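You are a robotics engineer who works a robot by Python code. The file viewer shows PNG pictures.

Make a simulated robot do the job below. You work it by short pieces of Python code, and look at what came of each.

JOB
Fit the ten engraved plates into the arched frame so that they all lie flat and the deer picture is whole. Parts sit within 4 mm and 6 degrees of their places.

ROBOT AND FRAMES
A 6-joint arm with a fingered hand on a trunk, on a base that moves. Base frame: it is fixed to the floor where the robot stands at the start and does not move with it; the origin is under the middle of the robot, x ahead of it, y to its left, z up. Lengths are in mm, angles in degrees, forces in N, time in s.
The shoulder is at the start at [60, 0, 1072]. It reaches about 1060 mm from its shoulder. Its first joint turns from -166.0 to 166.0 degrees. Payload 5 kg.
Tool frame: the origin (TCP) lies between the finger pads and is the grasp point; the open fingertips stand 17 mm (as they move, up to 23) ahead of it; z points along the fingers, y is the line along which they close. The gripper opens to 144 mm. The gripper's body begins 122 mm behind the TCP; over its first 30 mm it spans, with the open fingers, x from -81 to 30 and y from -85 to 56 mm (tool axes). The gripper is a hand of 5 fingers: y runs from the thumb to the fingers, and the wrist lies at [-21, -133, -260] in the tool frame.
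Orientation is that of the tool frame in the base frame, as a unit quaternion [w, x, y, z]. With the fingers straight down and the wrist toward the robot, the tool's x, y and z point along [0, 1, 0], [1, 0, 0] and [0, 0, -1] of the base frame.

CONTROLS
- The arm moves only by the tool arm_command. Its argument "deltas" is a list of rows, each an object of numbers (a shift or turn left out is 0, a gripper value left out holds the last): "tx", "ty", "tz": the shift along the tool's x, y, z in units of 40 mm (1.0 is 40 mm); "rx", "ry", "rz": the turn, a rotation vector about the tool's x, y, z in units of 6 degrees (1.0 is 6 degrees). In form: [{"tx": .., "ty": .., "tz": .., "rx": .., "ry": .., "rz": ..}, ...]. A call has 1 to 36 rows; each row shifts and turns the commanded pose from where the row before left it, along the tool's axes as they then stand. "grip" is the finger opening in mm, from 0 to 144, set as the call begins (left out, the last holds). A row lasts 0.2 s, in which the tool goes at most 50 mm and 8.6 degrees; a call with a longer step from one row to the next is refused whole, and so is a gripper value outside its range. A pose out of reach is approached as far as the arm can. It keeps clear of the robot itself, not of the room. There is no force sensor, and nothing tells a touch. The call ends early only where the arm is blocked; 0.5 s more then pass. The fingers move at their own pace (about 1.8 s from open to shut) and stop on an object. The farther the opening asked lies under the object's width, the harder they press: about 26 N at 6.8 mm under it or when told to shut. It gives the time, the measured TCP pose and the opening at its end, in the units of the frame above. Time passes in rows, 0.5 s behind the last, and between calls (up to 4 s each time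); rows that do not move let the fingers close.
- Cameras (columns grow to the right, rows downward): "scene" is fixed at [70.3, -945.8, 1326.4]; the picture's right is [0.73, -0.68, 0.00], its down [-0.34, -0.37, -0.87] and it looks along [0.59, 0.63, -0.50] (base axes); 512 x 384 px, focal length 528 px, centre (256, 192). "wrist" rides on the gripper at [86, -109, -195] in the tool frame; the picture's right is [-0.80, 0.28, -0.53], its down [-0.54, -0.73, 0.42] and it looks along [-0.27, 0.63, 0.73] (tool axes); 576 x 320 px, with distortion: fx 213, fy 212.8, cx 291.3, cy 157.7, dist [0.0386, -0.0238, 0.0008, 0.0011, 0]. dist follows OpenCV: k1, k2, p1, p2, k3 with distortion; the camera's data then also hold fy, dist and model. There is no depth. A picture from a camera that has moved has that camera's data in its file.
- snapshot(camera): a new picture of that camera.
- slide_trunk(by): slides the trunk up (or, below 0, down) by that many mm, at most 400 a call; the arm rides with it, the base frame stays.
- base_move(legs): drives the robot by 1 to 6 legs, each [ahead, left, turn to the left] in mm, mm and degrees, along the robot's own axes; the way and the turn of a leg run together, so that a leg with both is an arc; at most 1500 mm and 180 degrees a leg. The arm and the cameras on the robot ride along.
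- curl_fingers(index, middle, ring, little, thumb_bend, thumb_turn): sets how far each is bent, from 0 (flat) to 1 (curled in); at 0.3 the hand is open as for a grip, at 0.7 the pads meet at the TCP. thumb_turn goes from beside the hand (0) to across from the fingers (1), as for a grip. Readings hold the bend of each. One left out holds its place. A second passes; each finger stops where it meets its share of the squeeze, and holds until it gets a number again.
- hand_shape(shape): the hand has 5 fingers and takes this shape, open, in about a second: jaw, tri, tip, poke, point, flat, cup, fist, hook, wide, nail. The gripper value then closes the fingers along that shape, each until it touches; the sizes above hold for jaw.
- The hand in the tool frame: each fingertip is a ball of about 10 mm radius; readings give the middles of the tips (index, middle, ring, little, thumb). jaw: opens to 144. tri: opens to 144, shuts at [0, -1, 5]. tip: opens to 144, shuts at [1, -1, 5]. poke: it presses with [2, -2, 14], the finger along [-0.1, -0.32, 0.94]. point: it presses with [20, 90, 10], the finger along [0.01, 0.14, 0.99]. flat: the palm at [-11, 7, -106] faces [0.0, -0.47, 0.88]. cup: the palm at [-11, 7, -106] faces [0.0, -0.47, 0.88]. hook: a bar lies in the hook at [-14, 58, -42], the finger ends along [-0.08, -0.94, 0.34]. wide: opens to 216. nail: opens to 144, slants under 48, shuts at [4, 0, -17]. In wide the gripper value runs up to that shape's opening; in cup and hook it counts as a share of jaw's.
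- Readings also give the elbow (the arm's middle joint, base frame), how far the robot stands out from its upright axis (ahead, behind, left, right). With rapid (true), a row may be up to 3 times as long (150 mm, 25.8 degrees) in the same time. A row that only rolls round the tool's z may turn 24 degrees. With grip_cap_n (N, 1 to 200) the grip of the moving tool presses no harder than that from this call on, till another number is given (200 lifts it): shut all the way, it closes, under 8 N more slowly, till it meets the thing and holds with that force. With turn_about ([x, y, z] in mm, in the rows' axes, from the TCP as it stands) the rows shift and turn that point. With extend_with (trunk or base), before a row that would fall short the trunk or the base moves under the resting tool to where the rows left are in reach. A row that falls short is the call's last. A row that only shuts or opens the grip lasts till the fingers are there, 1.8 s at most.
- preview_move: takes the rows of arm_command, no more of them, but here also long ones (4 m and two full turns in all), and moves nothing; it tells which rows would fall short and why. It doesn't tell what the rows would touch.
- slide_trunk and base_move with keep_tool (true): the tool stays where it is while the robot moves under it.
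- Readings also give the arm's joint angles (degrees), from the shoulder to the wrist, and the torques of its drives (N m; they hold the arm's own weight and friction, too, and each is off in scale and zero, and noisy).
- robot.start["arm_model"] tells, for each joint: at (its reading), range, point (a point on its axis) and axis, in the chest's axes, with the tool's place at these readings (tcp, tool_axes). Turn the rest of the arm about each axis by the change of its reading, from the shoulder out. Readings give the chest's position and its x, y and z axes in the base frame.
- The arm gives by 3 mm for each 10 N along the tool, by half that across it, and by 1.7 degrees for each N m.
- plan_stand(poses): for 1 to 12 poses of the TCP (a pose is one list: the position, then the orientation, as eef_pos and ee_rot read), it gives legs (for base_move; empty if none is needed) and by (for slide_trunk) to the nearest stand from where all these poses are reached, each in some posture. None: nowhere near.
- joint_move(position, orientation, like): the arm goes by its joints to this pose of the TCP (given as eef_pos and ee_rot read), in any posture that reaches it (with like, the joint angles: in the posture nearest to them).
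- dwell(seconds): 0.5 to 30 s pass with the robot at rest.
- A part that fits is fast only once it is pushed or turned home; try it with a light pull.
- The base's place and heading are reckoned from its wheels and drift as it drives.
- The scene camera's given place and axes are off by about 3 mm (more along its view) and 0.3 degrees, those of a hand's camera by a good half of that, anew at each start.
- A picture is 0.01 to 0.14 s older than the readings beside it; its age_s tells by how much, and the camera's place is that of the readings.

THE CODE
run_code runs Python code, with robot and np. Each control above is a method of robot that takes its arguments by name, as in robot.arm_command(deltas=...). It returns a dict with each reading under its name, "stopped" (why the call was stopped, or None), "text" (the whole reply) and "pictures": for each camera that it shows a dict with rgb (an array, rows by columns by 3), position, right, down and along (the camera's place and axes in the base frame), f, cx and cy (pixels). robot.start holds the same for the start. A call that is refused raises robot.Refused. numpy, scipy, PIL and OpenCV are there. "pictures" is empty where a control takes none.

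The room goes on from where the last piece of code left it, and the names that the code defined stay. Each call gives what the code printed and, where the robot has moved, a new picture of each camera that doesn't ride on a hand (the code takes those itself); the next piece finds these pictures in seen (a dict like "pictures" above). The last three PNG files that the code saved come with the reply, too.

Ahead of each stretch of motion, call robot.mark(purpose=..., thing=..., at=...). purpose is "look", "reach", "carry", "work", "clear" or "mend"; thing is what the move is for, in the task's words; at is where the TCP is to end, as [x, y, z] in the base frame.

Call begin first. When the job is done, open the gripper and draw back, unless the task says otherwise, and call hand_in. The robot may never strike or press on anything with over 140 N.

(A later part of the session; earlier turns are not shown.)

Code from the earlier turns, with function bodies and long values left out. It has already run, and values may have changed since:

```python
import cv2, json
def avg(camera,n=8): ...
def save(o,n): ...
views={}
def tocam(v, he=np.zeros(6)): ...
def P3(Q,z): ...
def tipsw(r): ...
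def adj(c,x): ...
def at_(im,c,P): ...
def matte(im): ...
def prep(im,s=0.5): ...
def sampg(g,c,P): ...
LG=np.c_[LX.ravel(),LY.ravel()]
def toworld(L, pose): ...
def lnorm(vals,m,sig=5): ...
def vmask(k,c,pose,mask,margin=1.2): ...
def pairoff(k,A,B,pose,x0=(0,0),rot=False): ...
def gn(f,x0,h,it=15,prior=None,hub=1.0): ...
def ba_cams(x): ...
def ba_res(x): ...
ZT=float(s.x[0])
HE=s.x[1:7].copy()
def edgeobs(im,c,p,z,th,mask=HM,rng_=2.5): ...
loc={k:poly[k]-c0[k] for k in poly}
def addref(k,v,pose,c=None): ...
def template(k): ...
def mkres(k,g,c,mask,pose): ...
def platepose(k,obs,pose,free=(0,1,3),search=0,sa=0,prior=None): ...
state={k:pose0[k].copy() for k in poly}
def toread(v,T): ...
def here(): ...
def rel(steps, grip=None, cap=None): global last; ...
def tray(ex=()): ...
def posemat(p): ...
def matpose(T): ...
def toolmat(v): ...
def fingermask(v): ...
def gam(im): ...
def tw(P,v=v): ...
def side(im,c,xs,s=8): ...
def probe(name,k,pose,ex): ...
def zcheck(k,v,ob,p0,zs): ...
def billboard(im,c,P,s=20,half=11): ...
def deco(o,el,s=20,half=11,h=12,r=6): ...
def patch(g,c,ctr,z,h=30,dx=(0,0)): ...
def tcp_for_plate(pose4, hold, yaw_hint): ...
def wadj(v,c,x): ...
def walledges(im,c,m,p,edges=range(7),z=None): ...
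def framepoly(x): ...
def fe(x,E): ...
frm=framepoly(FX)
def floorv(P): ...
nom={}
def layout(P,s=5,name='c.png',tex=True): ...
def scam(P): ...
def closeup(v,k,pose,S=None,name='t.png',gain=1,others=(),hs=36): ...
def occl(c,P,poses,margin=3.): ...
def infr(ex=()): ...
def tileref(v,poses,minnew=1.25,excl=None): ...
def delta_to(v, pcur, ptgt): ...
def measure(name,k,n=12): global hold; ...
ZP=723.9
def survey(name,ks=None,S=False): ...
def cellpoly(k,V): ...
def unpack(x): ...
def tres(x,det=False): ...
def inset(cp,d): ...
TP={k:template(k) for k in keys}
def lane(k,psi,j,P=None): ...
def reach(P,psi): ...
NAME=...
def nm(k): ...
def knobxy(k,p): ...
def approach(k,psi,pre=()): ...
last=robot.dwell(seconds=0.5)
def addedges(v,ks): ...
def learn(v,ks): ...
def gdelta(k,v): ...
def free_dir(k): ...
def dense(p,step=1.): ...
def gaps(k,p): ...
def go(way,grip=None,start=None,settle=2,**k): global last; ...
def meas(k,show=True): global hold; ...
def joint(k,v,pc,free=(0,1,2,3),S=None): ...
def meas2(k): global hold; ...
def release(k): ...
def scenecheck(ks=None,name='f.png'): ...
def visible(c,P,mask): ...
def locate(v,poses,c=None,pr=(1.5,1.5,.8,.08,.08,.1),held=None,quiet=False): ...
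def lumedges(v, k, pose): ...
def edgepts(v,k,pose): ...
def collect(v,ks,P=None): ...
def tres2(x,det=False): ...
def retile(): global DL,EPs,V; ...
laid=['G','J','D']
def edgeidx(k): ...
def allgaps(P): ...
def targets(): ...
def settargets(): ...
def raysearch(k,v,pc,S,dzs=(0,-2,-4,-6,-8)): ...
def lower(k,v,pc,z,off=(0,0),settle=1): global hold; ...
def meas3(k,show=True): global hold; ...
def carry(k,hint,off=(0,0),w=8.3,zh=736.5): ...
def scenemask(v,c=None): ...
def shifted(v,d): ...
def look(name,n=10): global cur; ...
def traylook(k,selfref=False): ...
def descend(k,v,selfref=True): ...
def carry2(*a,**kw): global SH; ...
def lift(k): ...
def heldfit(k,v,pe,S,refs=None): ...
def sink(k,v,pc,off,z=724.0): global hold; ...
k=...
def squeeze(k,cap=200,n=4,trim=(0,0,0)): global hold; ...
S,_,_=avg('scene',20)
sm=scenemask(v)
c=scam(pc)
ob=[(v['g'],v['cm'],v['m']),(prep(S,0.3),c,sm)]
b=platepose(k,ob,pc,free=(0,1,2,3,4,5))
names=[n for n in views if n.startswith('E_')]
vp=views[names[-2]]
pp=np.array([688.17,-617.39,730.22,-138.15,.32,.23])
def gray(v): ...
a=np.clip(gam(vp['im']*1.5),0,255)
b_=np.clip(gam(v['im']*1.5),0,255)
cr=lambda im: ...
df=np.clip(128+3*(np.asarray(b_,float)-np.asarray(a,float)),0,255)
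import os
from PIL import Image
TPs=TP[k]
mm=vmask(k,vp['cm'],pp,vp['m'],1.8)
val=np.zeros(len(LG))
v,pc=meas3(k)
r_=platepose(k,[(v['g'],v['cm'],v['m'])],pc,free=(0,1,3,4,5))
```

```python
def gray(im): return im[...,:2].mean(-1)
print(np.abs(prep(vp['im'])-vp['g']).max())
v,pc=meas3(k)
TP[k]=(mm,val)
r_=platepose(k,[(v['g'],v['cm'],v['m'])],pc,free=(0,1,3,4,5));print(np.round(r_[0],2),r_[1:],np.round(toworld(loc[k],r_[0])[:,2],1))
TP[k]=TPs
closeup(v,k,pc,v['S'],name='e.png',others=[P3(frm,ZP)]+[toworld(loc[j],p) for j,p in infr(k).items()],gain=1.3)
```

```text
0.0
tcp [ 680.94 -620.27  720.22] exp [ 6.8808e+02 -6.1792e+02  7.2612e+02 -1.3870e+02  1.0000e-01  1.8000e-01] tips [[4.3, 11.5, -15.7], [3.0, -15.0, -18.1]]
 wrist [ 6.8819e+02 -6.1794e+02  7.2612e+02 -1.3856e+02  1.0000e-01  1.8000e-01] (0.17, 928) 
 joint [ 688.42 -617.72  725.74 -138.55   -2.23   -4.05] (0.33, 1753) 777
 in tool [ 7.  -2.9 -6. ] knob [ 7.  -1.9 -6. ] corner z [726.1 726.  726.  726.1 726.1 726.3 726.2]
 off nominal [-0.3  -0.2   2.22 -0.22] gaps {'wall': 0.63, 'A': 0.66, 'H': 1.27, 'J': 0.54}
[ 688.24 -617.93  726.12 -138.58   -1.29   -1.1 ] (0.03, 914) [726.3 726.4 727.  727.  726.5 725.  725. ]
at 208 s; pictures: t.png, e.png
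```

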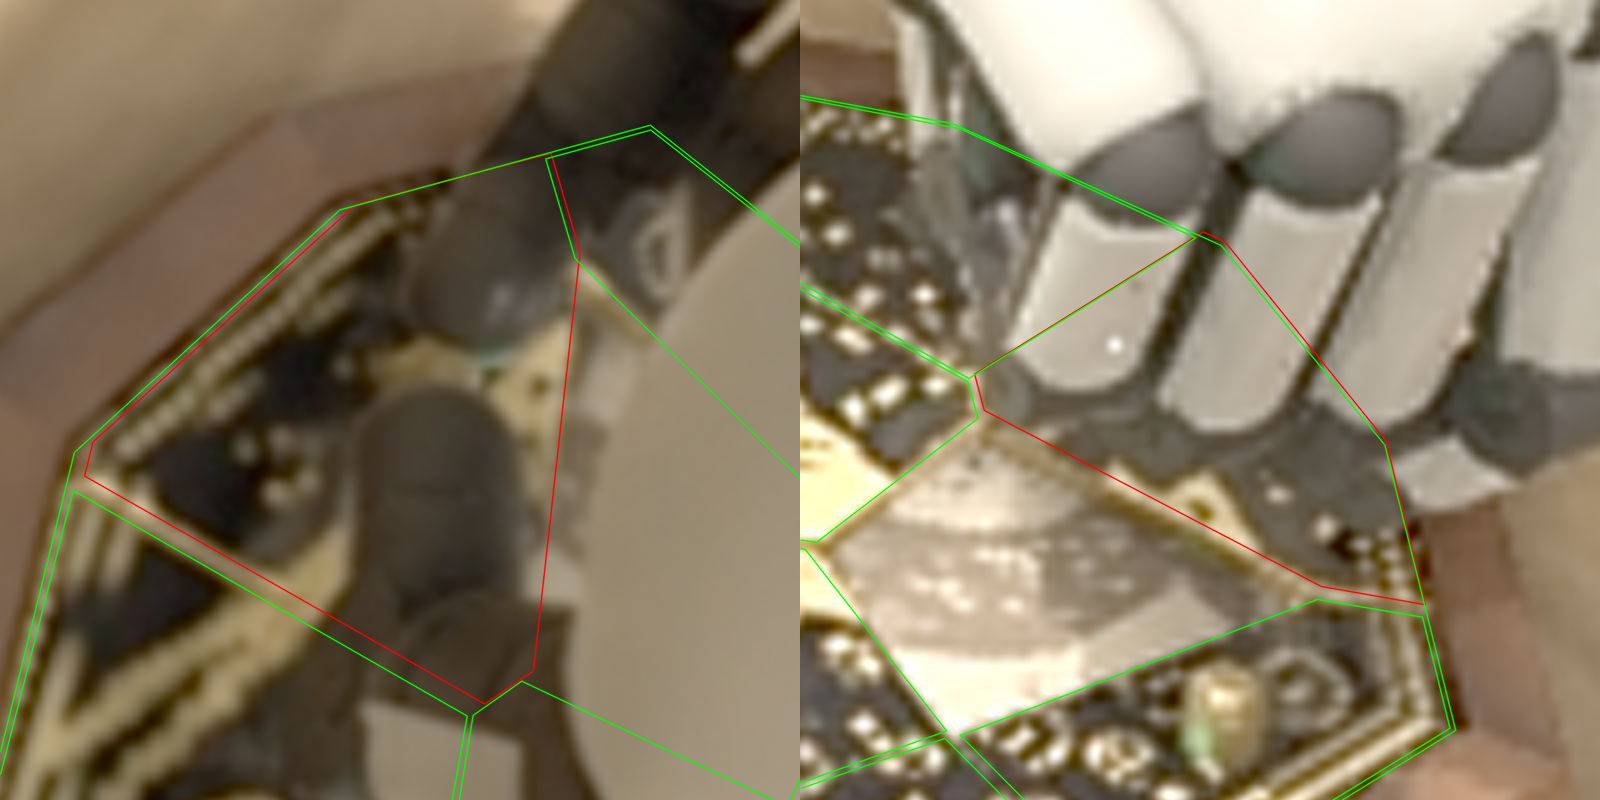

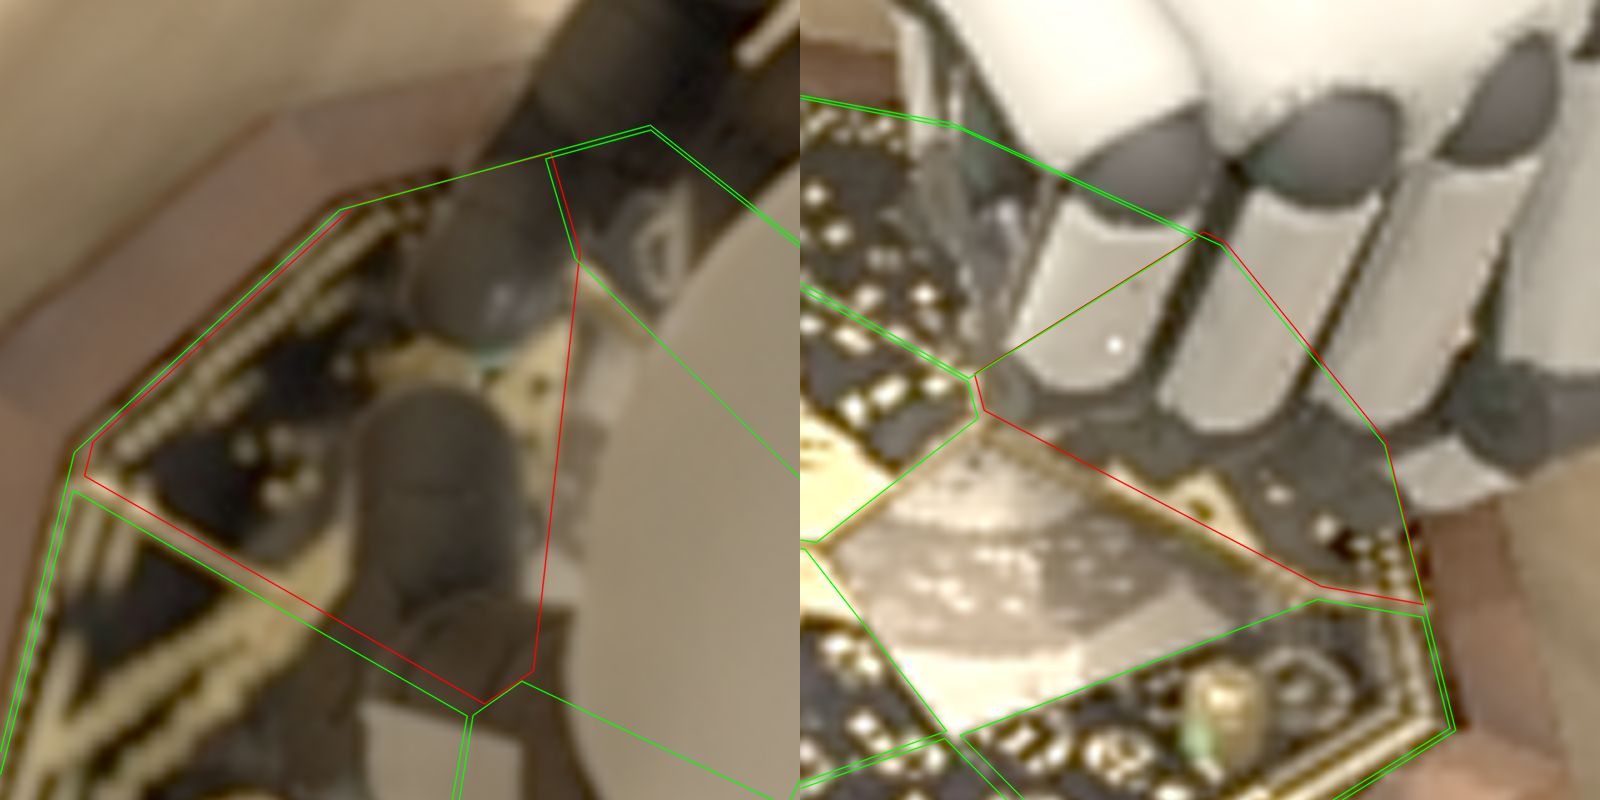

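View /workdir/runs/start0/e.png

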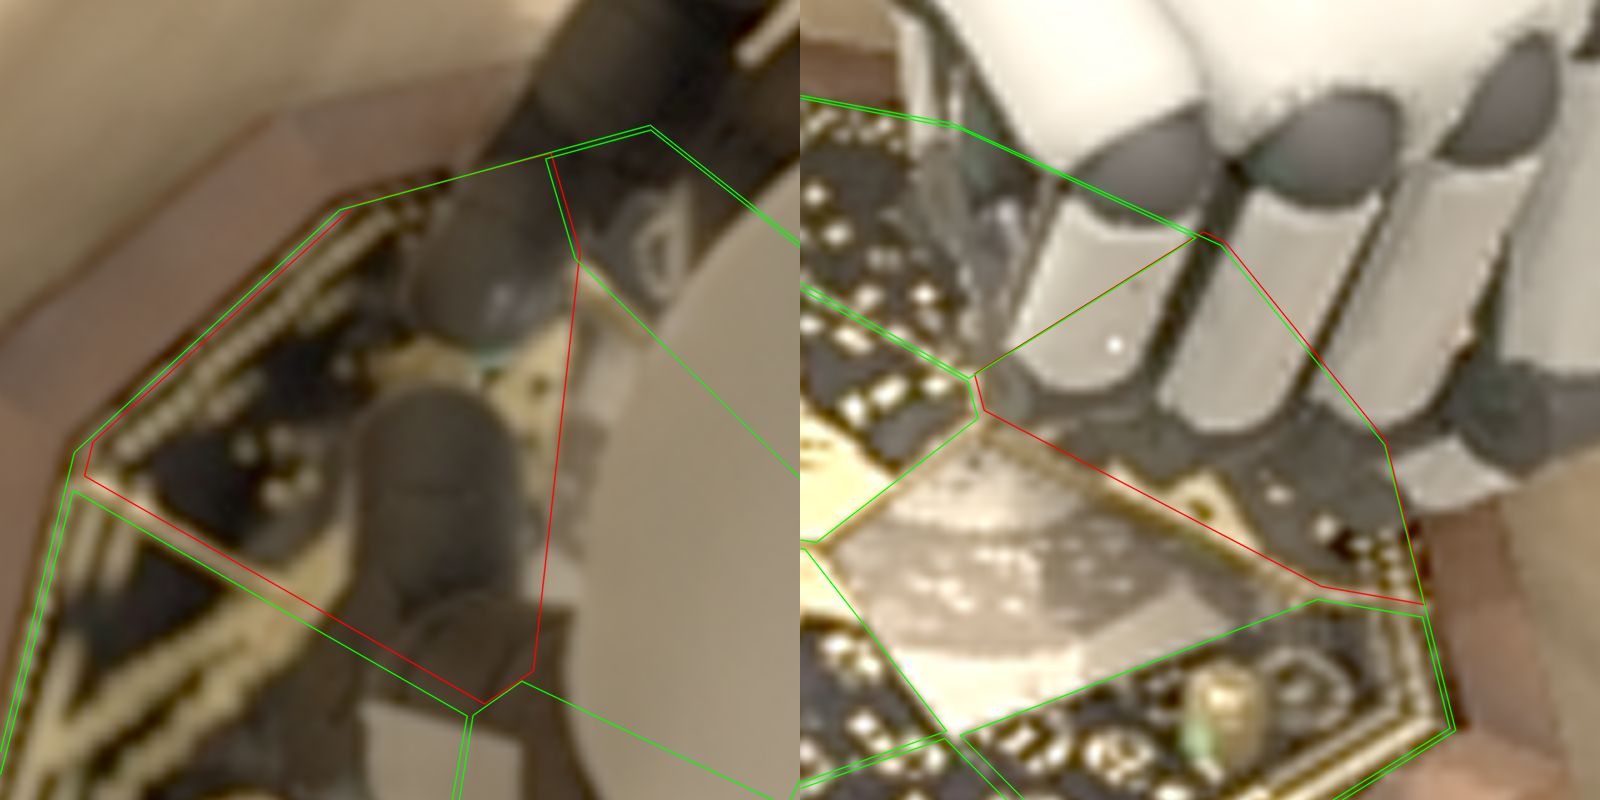

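```python
robot.mark(purpose='work',thing=NAME[k],at=[681,-619,718])
rel([(0,0.4,1.0),(-0.3,1.1,0),(0,0,0),(0,0,-1.0),(0,0,0)]);print(last['joint torques']);v,pc=meas3(k)
def reltilt():
    TP[k]=(mm,val)
    r_=platepose(k,[(v['g'],v['cm'],v['m'])],pc,free=(0,1,3,4,5));TP[k]=TPs;print(np.round(r_[0],2),r_[1:],np.round(toworld(loc[k],r_[0])[:,2],1))
reltilt()
```

```text
t 209.0 pos [ 681.1 -620.4  719. ] yaw -95.16 tilt [-0.34  0.02] w 5.5 stop None q [22.7, 30.3, 0.0, 84.9, -61.0, 70.4, 72.7] chest 831.8
[-1.21, -30.26, 0.5, -14.07, -1.67, -0.41, 0.0]
tcp [ 680.45 -619.34  718.83] exp [ 6.8772e+02 -6.1704e+02  7.2473e+02 -1.3869e+02  3.1000e-01  2.9000e-01] tips [[5.1, 11.6, -15.6], [2.6, -14.5, -18.3]]
 wrist [ 6.8778e+02 -6.1694e+02  7.2473e+02 -1.3848e+02  3.1000e-01  2.9000e-01] (0.15, 928) 
 joint [ 6.8768e+02 -6.1707e+02  7.2401e+02 -1.3849e+02 -2.9000e-01 -1.4000e+00] (0.34, 1814) 812
 in tool [ 7.  -3.1 -6. ] knob [ 7.1 -2.  -6. ] corner z [724.7 724.7 724.5 724.5 724.6 725.  725. ]
 off nominal [-0.71  0.8   0.83 -0.14] gaps {'wall': 1.57, 'A': -0.32, 'H': 0.28, 'J': 0.77}
[ 6.8774e+02 -6.1698e+02  7.2473e+02 -1.3849e+02  7.6000e-01  6.5000e-01] (0.02, 909) [724.7 724.6 724.2 724.2 724.5 725.4 725.4]
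at 209 s; pictures: scene, t.png
```

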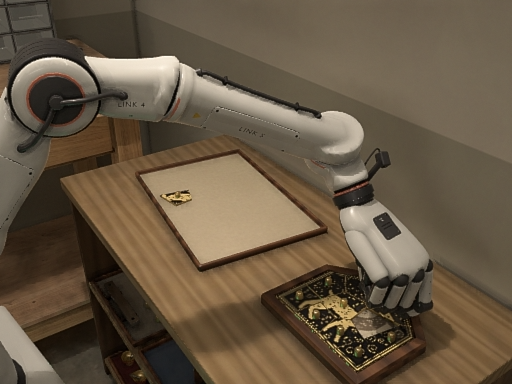

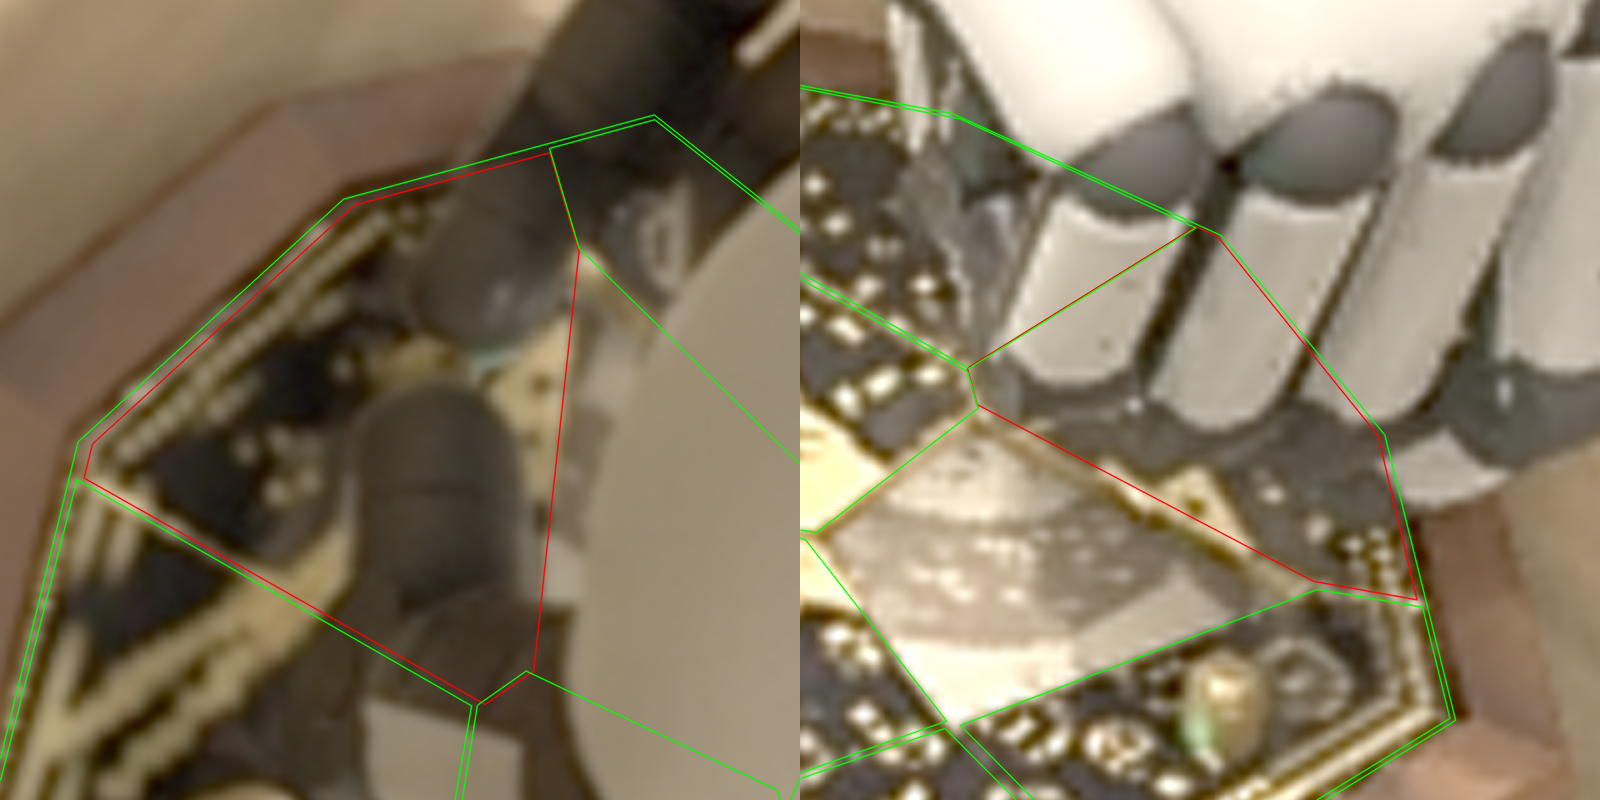

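```python
rel([(0.8,0,0),(0.6,0,0),(0,0,0),(0,0,0)]);print(last['joint torques']);v,pc=meas3(k);reltilt()
```

```text
t 209.9 pos [ 682.4 -619.5  718. ] yaw -95.16 tilt [-0.34  0.02] w 5.5 stop None q [22.7, 30.5, 0.0, 84.6, -61.0, 70.6, 72.6] chest 831.8
[-0.43, -31.15, 0.88, -13.47, -1.56, -0.86, -0.02]
tcp [ 681.54 -619.22  718.62] exp [ 6.8887e+02 -6.1682e+02  7.2451e+02 -1.3857e+02  2.0000e-01  3.3000e-01] tips [[5.1, 11.6, -15.6], [2.9, -14.7, -18.3]]
 wrist [ 6.8883e+02 -6.1679e+02  7.2451e+02 -1.3859e+02  2.0000e-01  3.3000e-01] (0.15, 909) 
 joint [ 6.8890e+02 -6.1665e+02  7.2446e+02 -1.3867e+02  5.8000e-01 -3.8000e-01] (0.33, 1741) 810
 in tool [ 7.  -3.1 -6. ] knob [ 7.  -2.1 -6. ] corner z [724.4 724.4 724.3 724.4 724.5 724.7 724.7]
 off nominal [ 0.35  0.95  0.61 -0.25] gaps {'wall': 0.63, 'A': 0.34, 'H': 0.08, 'J': 1.68}
[ 6.8879e+02 -6.1685e+02  7.2451e+02 -1.3858e+02  6.0000e-01  7.6000e-01] (0.01, 900) [724.3 724.2 724.  724.2 724.4 725.1 725.1]
at 210 s; pictures: scene, t.png
```

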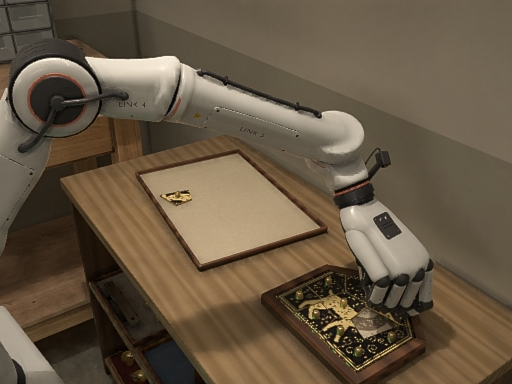

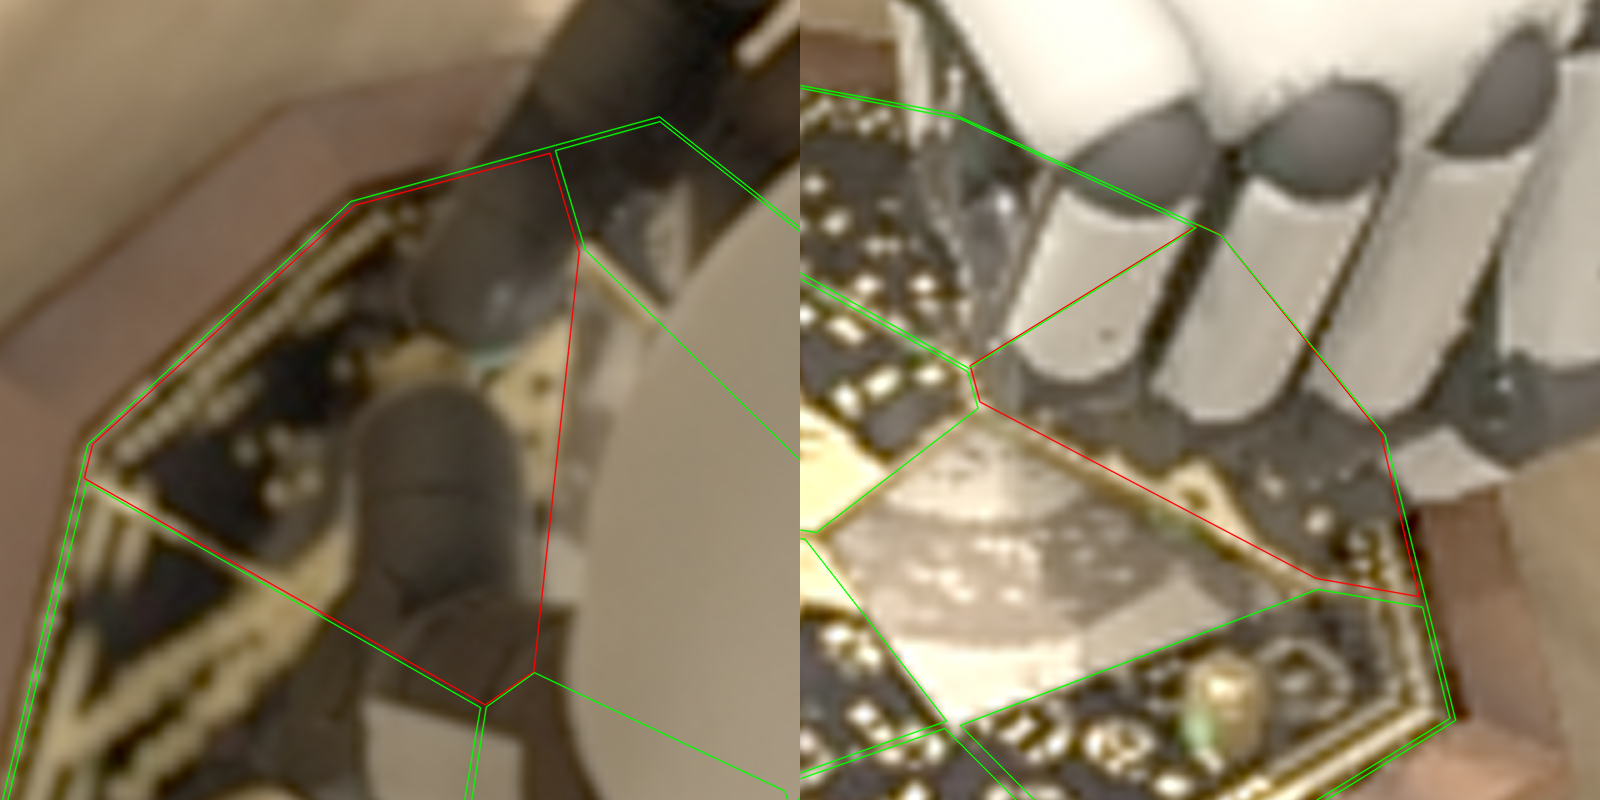

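```python
v=release('E');laid.append('E')
print([(ps,round(float(min(lane('I',ps,j) for j in laid)),0)) for ps in range(-160,-100,5)])
if np.abs(state['E']-nom['E'])[:2].max()<2.5:
    k='I';GP=np.array([5.3,-1.5,0.]);SH=np.array([0.3,1.0,0.])
    _tl=traylook
    def traylook(k,selfref=True): return _tl(k,True)
    v=approach('I',40)
    o=scenecheck()
```

```text
t 212.3 pos [ 682.3 -615.3  744.5] yaw -95.16 tilt [-0.34  0.02] w 21.4 stop None q [22.3, 28.8, 0.0, 83.4, -61.0, 73.5, 69.8] chest 831.8
locate [-0.4   1.82  0.66 -0.01 -0.02 -0.14] C:0.21 D:0.16 H:0.11
E [ 688.8  -617.19  723.9  -138.62] (0.06, 1509) off nominal [ 0.31  0.55  0.   -0.28]
[(-160, -1.0), (-155, 3.0), (-150, 7.0), (-145, 11.0), (-140, 10.0), (-135, 7.0), (-130, 5.0), (-125, 3.0), (-120, 3.0), (-115, 3.0), (-110, 3.0), (-105, -0.0)]
every row is in reach
t 217.2 pos [663.1 -64.2 730.5] yaw 39.84 tilt [ 0.46 -0.09] w 21.4 stop None q [-10.9, 8.6, 0.0, 113.7, 28.3, 33.5, -65.8] chest 833.0
locate [ 0.42  1.27  0.71 -0.   -0.   -0.  ] I:0.05
tcp [662.32 -62.73 730.24] plate [ 6.5695e+02 -6.3890e+01  7.1172e+02  1.0000e-01] (0.05, 1052) moved [0.01 0.   0.   0.1 ] knob in tool [ 2.63 -4.41 18.48]
 scene A off nominal [-0.19 -0.36  0.11] 0.08 vs state [-1.11  0.77 -0.11]
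 scene B off nominal [-0.09 -0.36  0.59] 0.06 vs state [-0.01 -0.01  0.  ]
 scene C off nominal [-0.64 -0.98 -0.02] 0.11 vs state [-0.03 -0.02 -0.07]
 scene D off nominal [ 1.19 -0.34 -0.36] 0.27 vs state [-0.    0.01 -0.01]
 scene E off nominal [ 0.63  1.29 -0.17] 0.11 vs state [0.32 0.73 0.1 ]
 scene F off nominal [ 0.59 -0.4   0.45] 0.04 vs state [-0.72  0.89 -0.31]
 scene G off nominal [-0.62  0.56  0.08] 0.28 vs state [-0.01 -0.02 -0.03]
 scene H off nominal [ 0.77 -0.9  -0.47] 0.14 vs state [0.3  0.54 0.19]
 scene J off nominal [-0.02 -0.03  0.01] 0.17 vs state [-0.02  0.02  0.03]
at 217 s; pictures: scene, t.png, f.png
```

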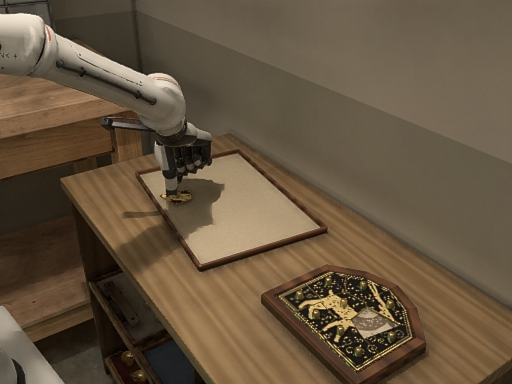

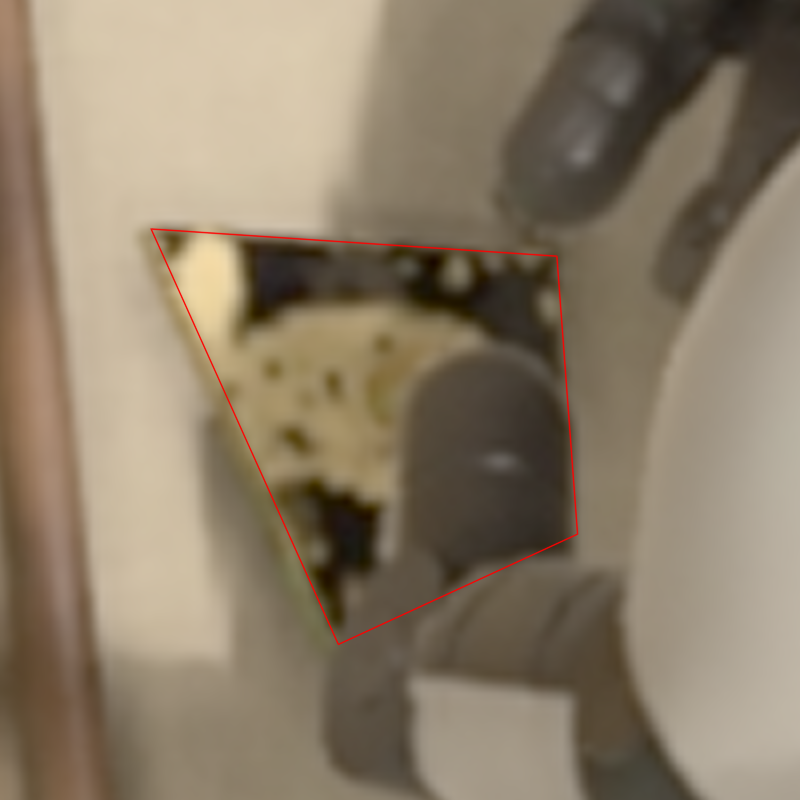

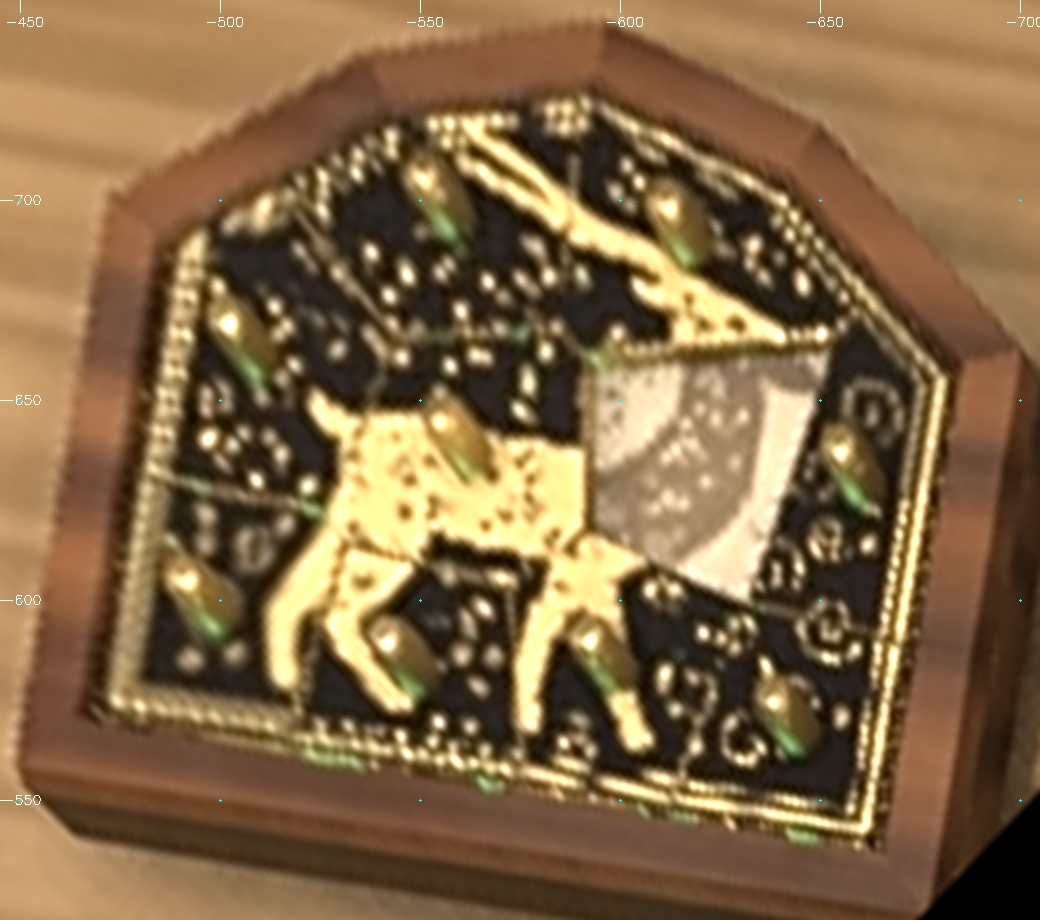

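```python
for j in o: state[j]=o[j].copy() if j in 'AF' else (0.3*state[j][:4]+0.7*o[j] if j in 'EH' else 0.5*(state[j][:4]+o[j]))
settargets();print(nom['I'],gaps('I',nom['I']))
v=descend(k,v,selfref=True)
```

```text
targets {'I': [0.4, -0.3, -0.0]}
min gaps {'AF': 1.2, 'BG': 0.7, 'BC': 0.9, 'EH': 0.4, 'Bw2': 1.1, 'Cw2': 0.9, 'Dw0': 0.4, 'Dw4': 1.3, 'Ew0': 0.7, 'Ew1': 0.7, 'Ew2': 1.2, 'Gw2': 0.6, 'Hw0': 0.9, 'Hw1': 0.7, 'Jw2': 1.3}
[ 637.96288182 -618.69966742  723.9        -175.91531918] {'wall': 18.25, 'A': 1.57, 'B': 1.82, 'E': 1.57, 'G': 2.98, 'J': 1.48}
move [ -0.41  -3.95 -24.88]
t 218.9 pos [662.2 -67.9 705. ] yaw 39.84 tilt [0.56 0.12] w 21.2 stop None q [-10.4, 10.4, 0.0, 115.3, 33.8, 30.7, -70.7] chest 833.0
[0.11, -21.97, 0.57, -12.02, 0.55, -0.67, -0.06]
locate [-0.58 -0.12  0.17 -0.   -0.    0.01] I:0.08
tcp [662.45 -66.69 705.64] plate [ 6.5696e+02 -6.3910e+01  7.1172e+02 -5.0000e-02] (0.08, 790) moved [ 0.01 -0.02  0.   -0.15] knob in tool [ 5.6  -1.86 -6.14]
left [-0.53  0.   -0.27]
at 219 s; pictures: scene, t.png
```

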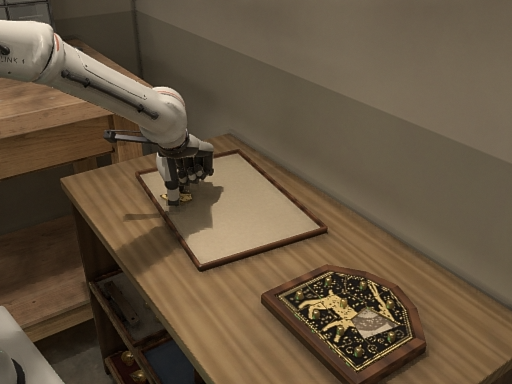

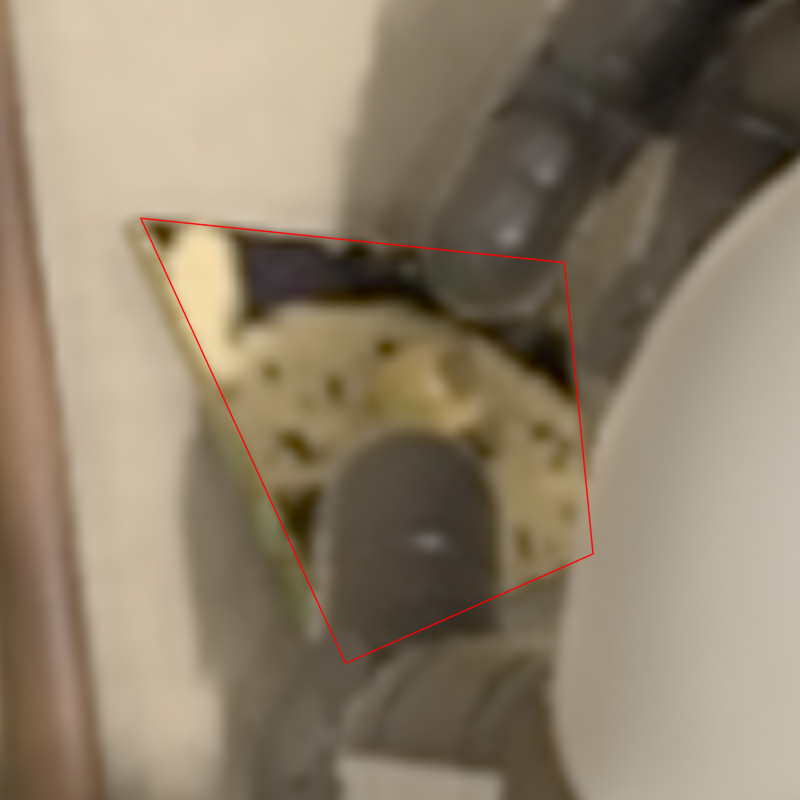

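```python
pm0=v['pm'].copy()
rel([(-0.2,0,-0.3)]+[(0,0,0)]*3,grip=0,cap=200);print(last['joint torques'],np.array(last['fingertips'])[[0,4]].tolist())
def assume(v,pm):
    c=tocam(v,HE);c['C']=c['C']+(pm-v['p']);v['cm']=c;v['pm']=np.array(pm,float);v['Rm']=v['R'];return v
v=look(nm(k));v['m']=fingermask(v);print(v['p']);assume(v,pm0+[-0.1,0,-0.45])
ob=[(v['g'],v['cm'],v['m'])]
a=min((platepose(k,ob,state[k][:4]+[0,0,0,da],search=3,sa=3) for da in (0,9,18,27,36)),key=lambda r:r[1])
print(a,'knob in tool',np.round(v['Rm'].T@(np.r_[knobxy(k,a[0]),ZT]-v['pm']),2));state[k]=a[0]
hold=np.linalg.inv(toolmat(v))@posemat(state[k]);closeup(v,k,state[k])
```

```text
t 220.4 pos [662.9 -68.5 705.7] yaw 39.69 tilt [0.51 0.01] w 7.1 stop None q [-10.3, 10.4, 0.0, 115.6, 34.1, 30.5, -71.0] chest 833.1
[0.24, -21.72, 1.14, -11.99, 0.82, -0.51, -0.02] [[5.2, 10.7, -16.9], [3.5, -15.8, -18.7]]
[660.9727143  -67.00474873 704.80140729]
(array([ 6.56397610e+02, -6.38697198e+01,  7.11721578e+02, -4.84455204e-01]), 0.1, 675) knob in tool [ 5.92 -2.18 -6.59]
at 220 s; pictures: scene, t.png
```

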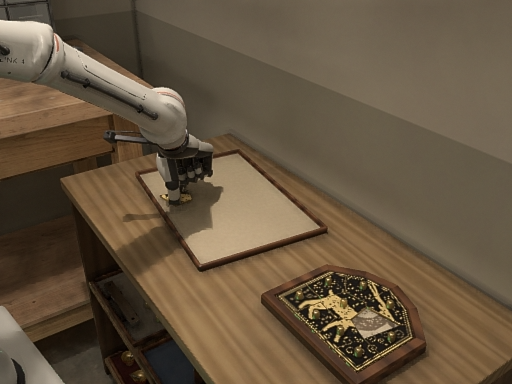

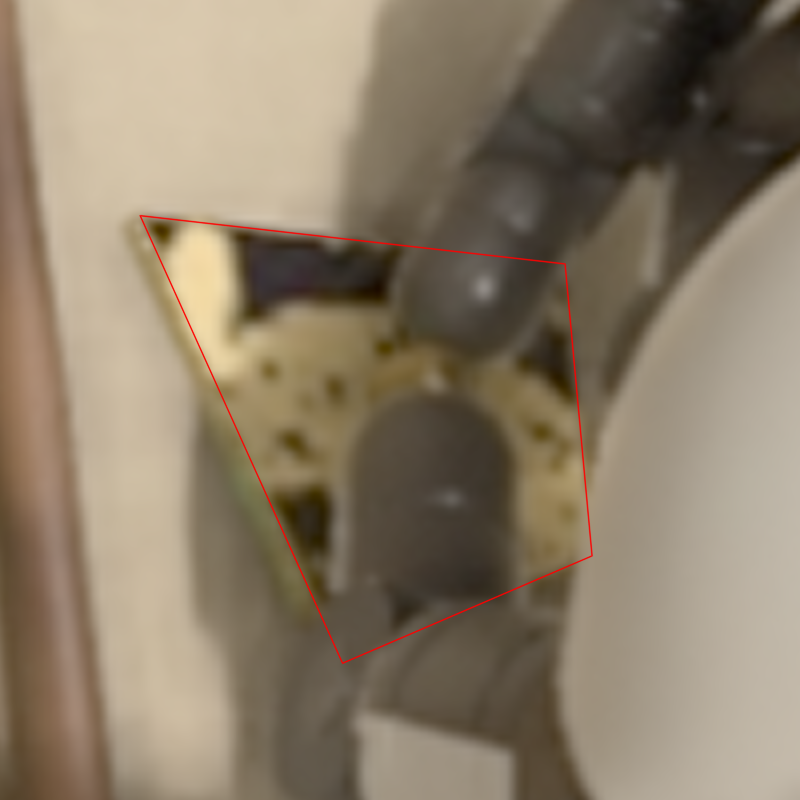

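```python
robot.mark(purpose='carry',thing=NAME[k],at=[638,-619,718])
pm1=v['pm'].copy();rel([(0,0,3),(0,0,7),(0,0,9)])
v=look(nm(k));v['m']=fingermask(v);assume(v,pm1+[0,0,18.3]);S,_,_=avg('scene',10)
pe=matpose(toolmat(v)@hold);b=heldfit(k,v,pe,S);w0=platepose(k,[(v['g'],v['cm'],v['m'])],pe);pc=w0[0]
kn=v['Rm'].T@(np.r_[knobxy(k,pc),pc[2]]-v['pm']);print(np.round(pe,2),np.round(kn,2),v['tips'][[0,4]].tolist())
closeup(v,k,pc,S)
if w0[1]<0.25 and last['width']>3 and abs(kn[1]+2)<2:
    hold=np.linalg.inv(toolmat(v))@posemat(pc);v,pc=carry2(k,-136,off=(0,0))
```

```text
t 221.5 pos [662.3 -68.4 721.1] yaw 39.84 tilt [ 0.36 -0.04] w 5.8 stop None q [-10.3, 9.1, 0.0, 114.5, 30.3, 32.7, -68.0] chest 833.0
 wrist [ 6.5620e+02 -6.3390e+01  7.3003e+02  7.6500e+00 -1.3000e-01  1.6000e-01] (0.11, 662) 
 joint [657.6  -62.55 726.17   9.81   1.62   5.05] (0.32, 1679) 873
[ 6.5642e+02 -6.3850e+01  7.3003e+02 -5.2000e-01 -1.3000e-01  1.6000e-01] [ 6.5  -2.06 -6.59] [[8.4, 10.4, -15.9], [2.0, -15.3, -18.4]]
every row is in reach 27 [ 632.5 -614.7  728.9 -143.7]
t 227.5 pos [ 633.8 -616.1  729.1] yaw -143.13 tilt [-0.21  0.36] w 5.7 stop None q [23.7, 40.7, 0.0, 66.7, -68.8, 113.3, 86.2] chest 833.6
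tcp [ 632.62 -613.64  729.6 ] exp [ 6.3857e+02 -6.1731e+02  7.3614e+02 -1.7541e+02  4.1000e-01 -3.9000e-01] tips [[5.2, 11.3, -17.8], [4.5, -14.7, -17.8]]
 wrist [ 6.4017e+02 -6.1857e+02  7.3614e+02 -1.9459e+02  4.1000e-01 -3.9000e-01] (0.03, 715) 
 joint [ 639.68 -618.89  734.63 -193.36   -4.27   -1.1 ] (0.18, 1425) 579
 in tool [ 8.4 -2.5 -5.1] knob [ 8.3 -2.  -5.1] corner z [733.8 738.  734.  732.1]
 off nominal [  1.72  -0.19  10.73 -17.44] gaps {'wall': 19.62, 'A': -2.46, 'B': -2.0, 'E': -4.68, 'J': -5.51}
at 228 s; pictures: scene, t.png
```

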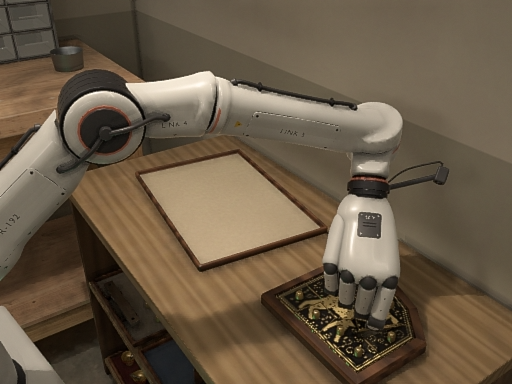

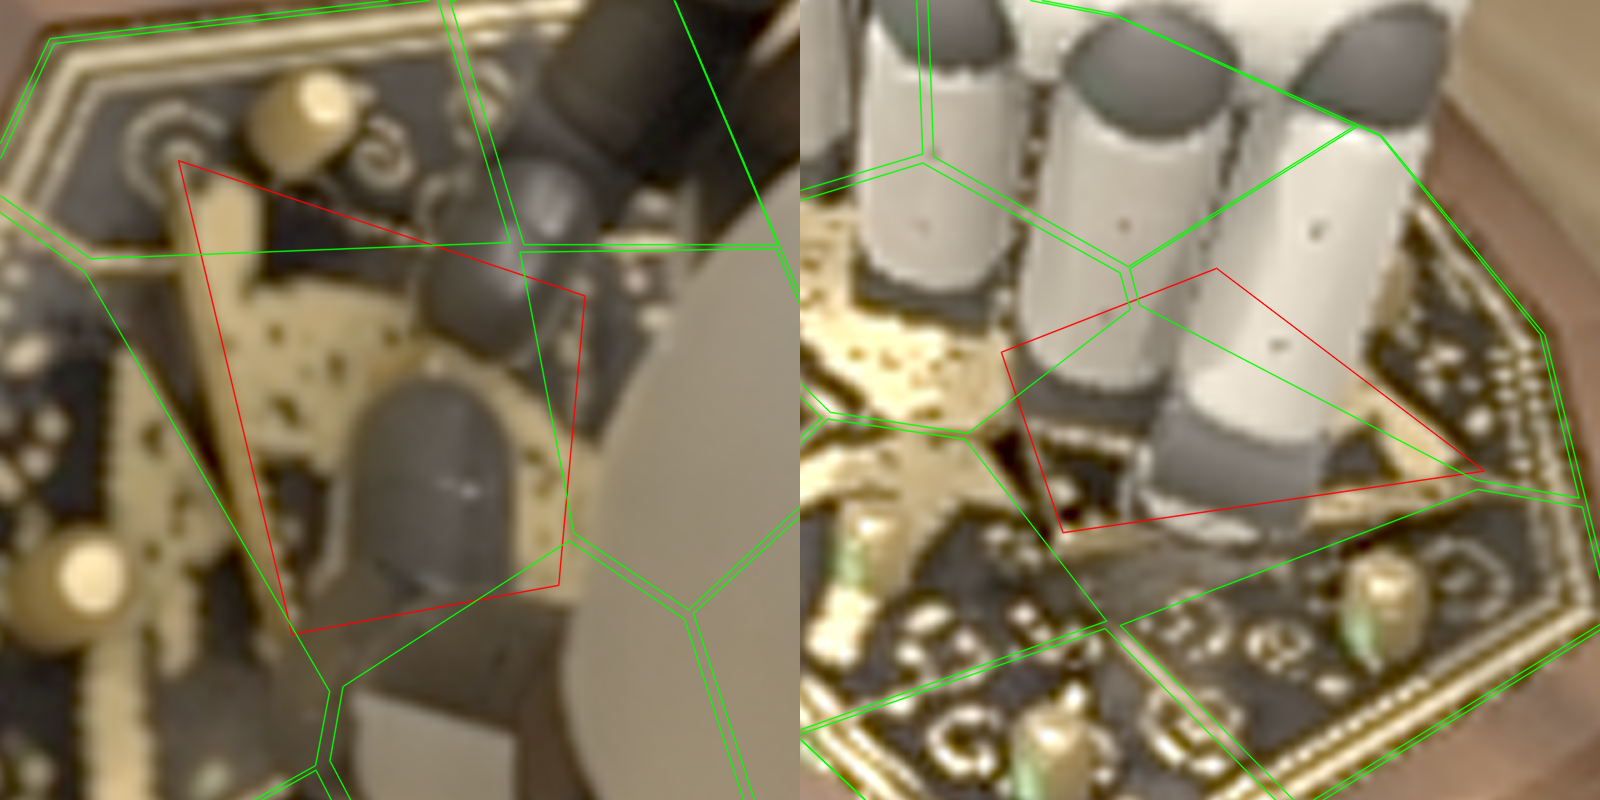

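```python
pc=np.array([639.9,-618.75,735.2,-194.1,-1.5,-0.7]);hold=np.linalg.inv(toolmat(v))@posemat(pc)
tg=nom[k].copy();tg[2]=731.3;d=delta_to(v,pc,tg);print(d)
rel([tuple(d*f) for f in (0.2,0.35,0.3,0.15)]+[(0,0,0)]*3);v,pc=meas3(k)
```

```text
[-3.16691461 -2.4753009  -3.9        18.18468082]
t 229.0 pos [ 630.9 -616.   726.7] yaw -125.38 tilt [-0.03 -0.11] w 4.6 stop None q [22.9, 33.0, 0.0, 79.6, -65.4, 94.7, 84.8] chest 833.6
tcp [ 630.   -614.87  726.46] exp [ 638.48 -617.46  732.1  -176.23   -1.53   -1.25] tips [[10.8, 9.5, -15.3], [0.9, -14.6, -18.0]]
 wrist [ 637.29 -617.51  732.1  -133.04   -1.53   -1.25] (0.15, 662) 
 joint [ 639.3  -617.61  731.79 -130.37   -2.15  -10.28] (0.26, 1255) 573
 in tool [ 9.1 -3.1 -5.4] knob [ 9.4 -2.7 -5.4] corner z [730.  739.7 730.1 725.7]
 off nominal [ 1.34  1.09  7.89 45.55] gaps {'wall': 26.64, 'A': -4.91, 'B': 0.02, 'E': -9.53, 'J': -7.79}
at 229 s; pictures: scene, t.png
```

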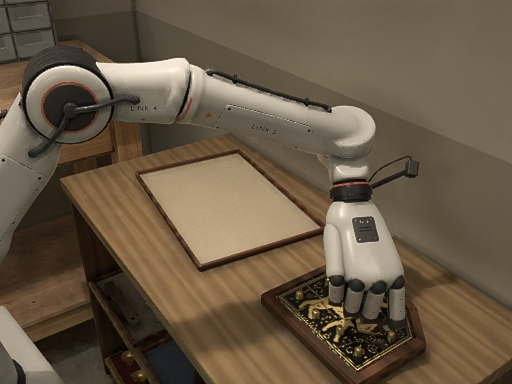

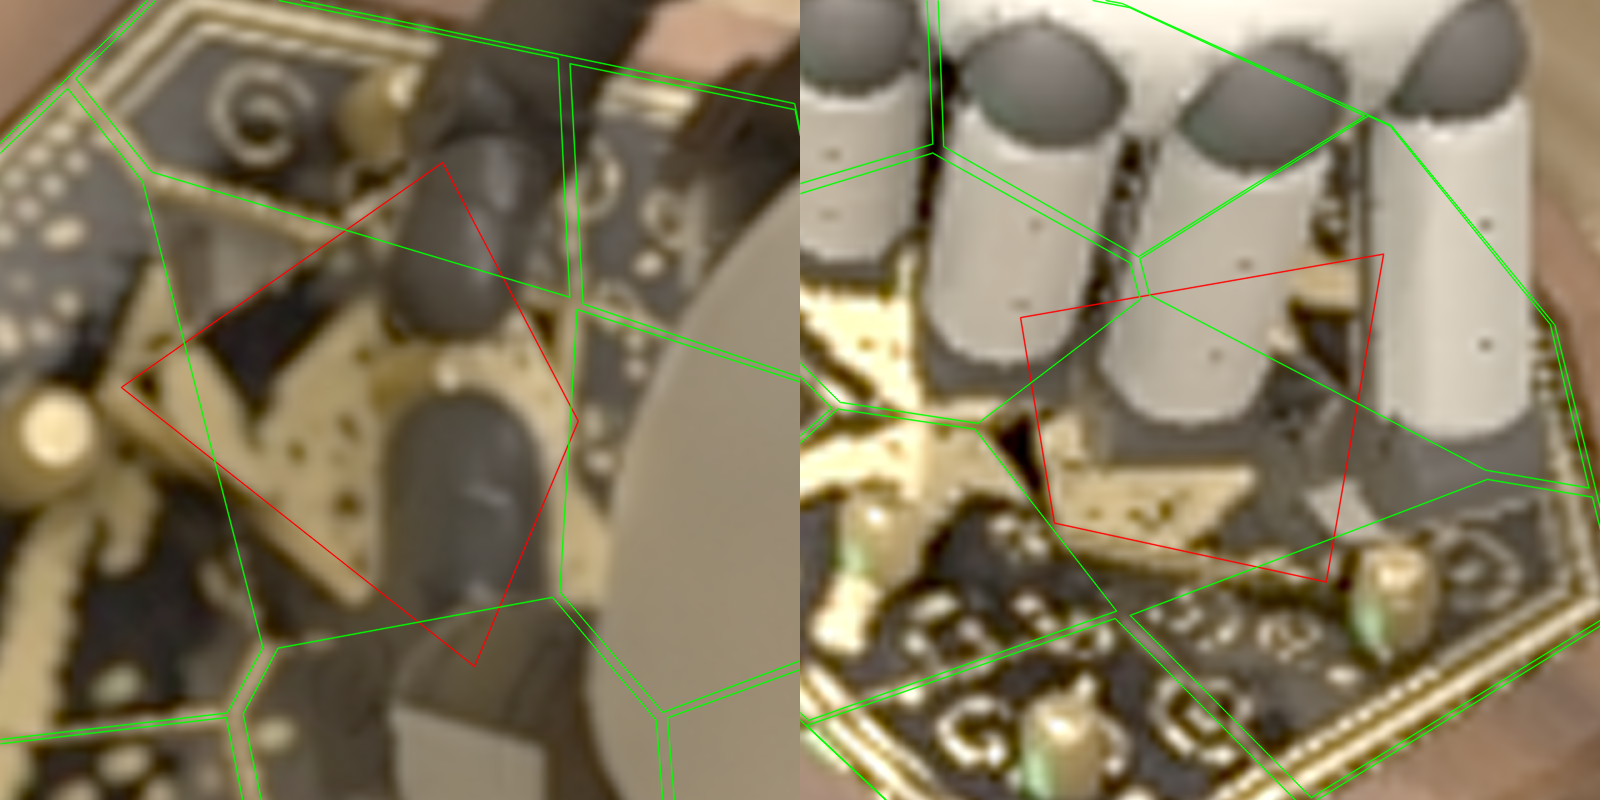

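```python
robot.mark(purpose='mend',thing=NAME[k],at=[630,-615,728])
rel([(0,0,1),(0,0,1)]+[(0,0,0)]*4,cap=18)
pr_=np.array([638.5,-617.5,733.6,-176,-1.5,-1.2])
v=look(nm(k),12);v['m']=fingermask(v);v['pm']=v['p'];v['Rm']=v['R'];locate(v,infr(k),held={k:pr_})
ob=[(v['g'],v['cm'],v['m'])]
a=min((platepose(k,ob,pr_+[0,0,0,da,0,0],search=3,sa=3) for da in range(-18,55,9)),key=lambda r:r[1]);print(a)
hold=np.linalg.inv(toolmat(v))@posemat(a[0]);v,pc=meas3(k)
```

```text
t 230.3 pos [ 629.  -615.8  726.7] yaw -125.53 tilt [-0.22  0.07] w 3.8 stop None q [23.0, 33.0, 0.0, 79.5, -65.5, 95.2, 84.5] chest 833.6
locate [ 0.18  1.96  1.04  0.1   0.04 -0.05] A:0.55 D:0.12 E:0.24 F:0.05 H:0.07 J:0.23
(array([ 643.68957923, -617.63649725,  733.6       , -150.28052602,
         -1.5       ,   -1.2       ]), 0.06, 863)
tcp [ 628.62 -614.08  727.26] exp [ 643.69 -617.63  733.6  -150.28   -1.5    -1.2 ] tips [[4.7, 9.6, -16.5], [7.4, -15.0, -18.2]]
 wrist only [ 643.7  -617.63  733.6  -150.32   -1.5    -1.2 ] (0.06, 870) 173
 in tool [14.3 -5.9 -6.4] knob [14.4 -5.4 -6.4] corner z [732.9 734.9 733.7 732.6]
 off nominal [ 5.73  1.07  9.7  25.59] gaps {'wall': 18.72, 'A': -4.67, 'B': 2.5, 'E': -10.92, 'J': -4.59}
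at 230 s; pictures: scene, t.png
```

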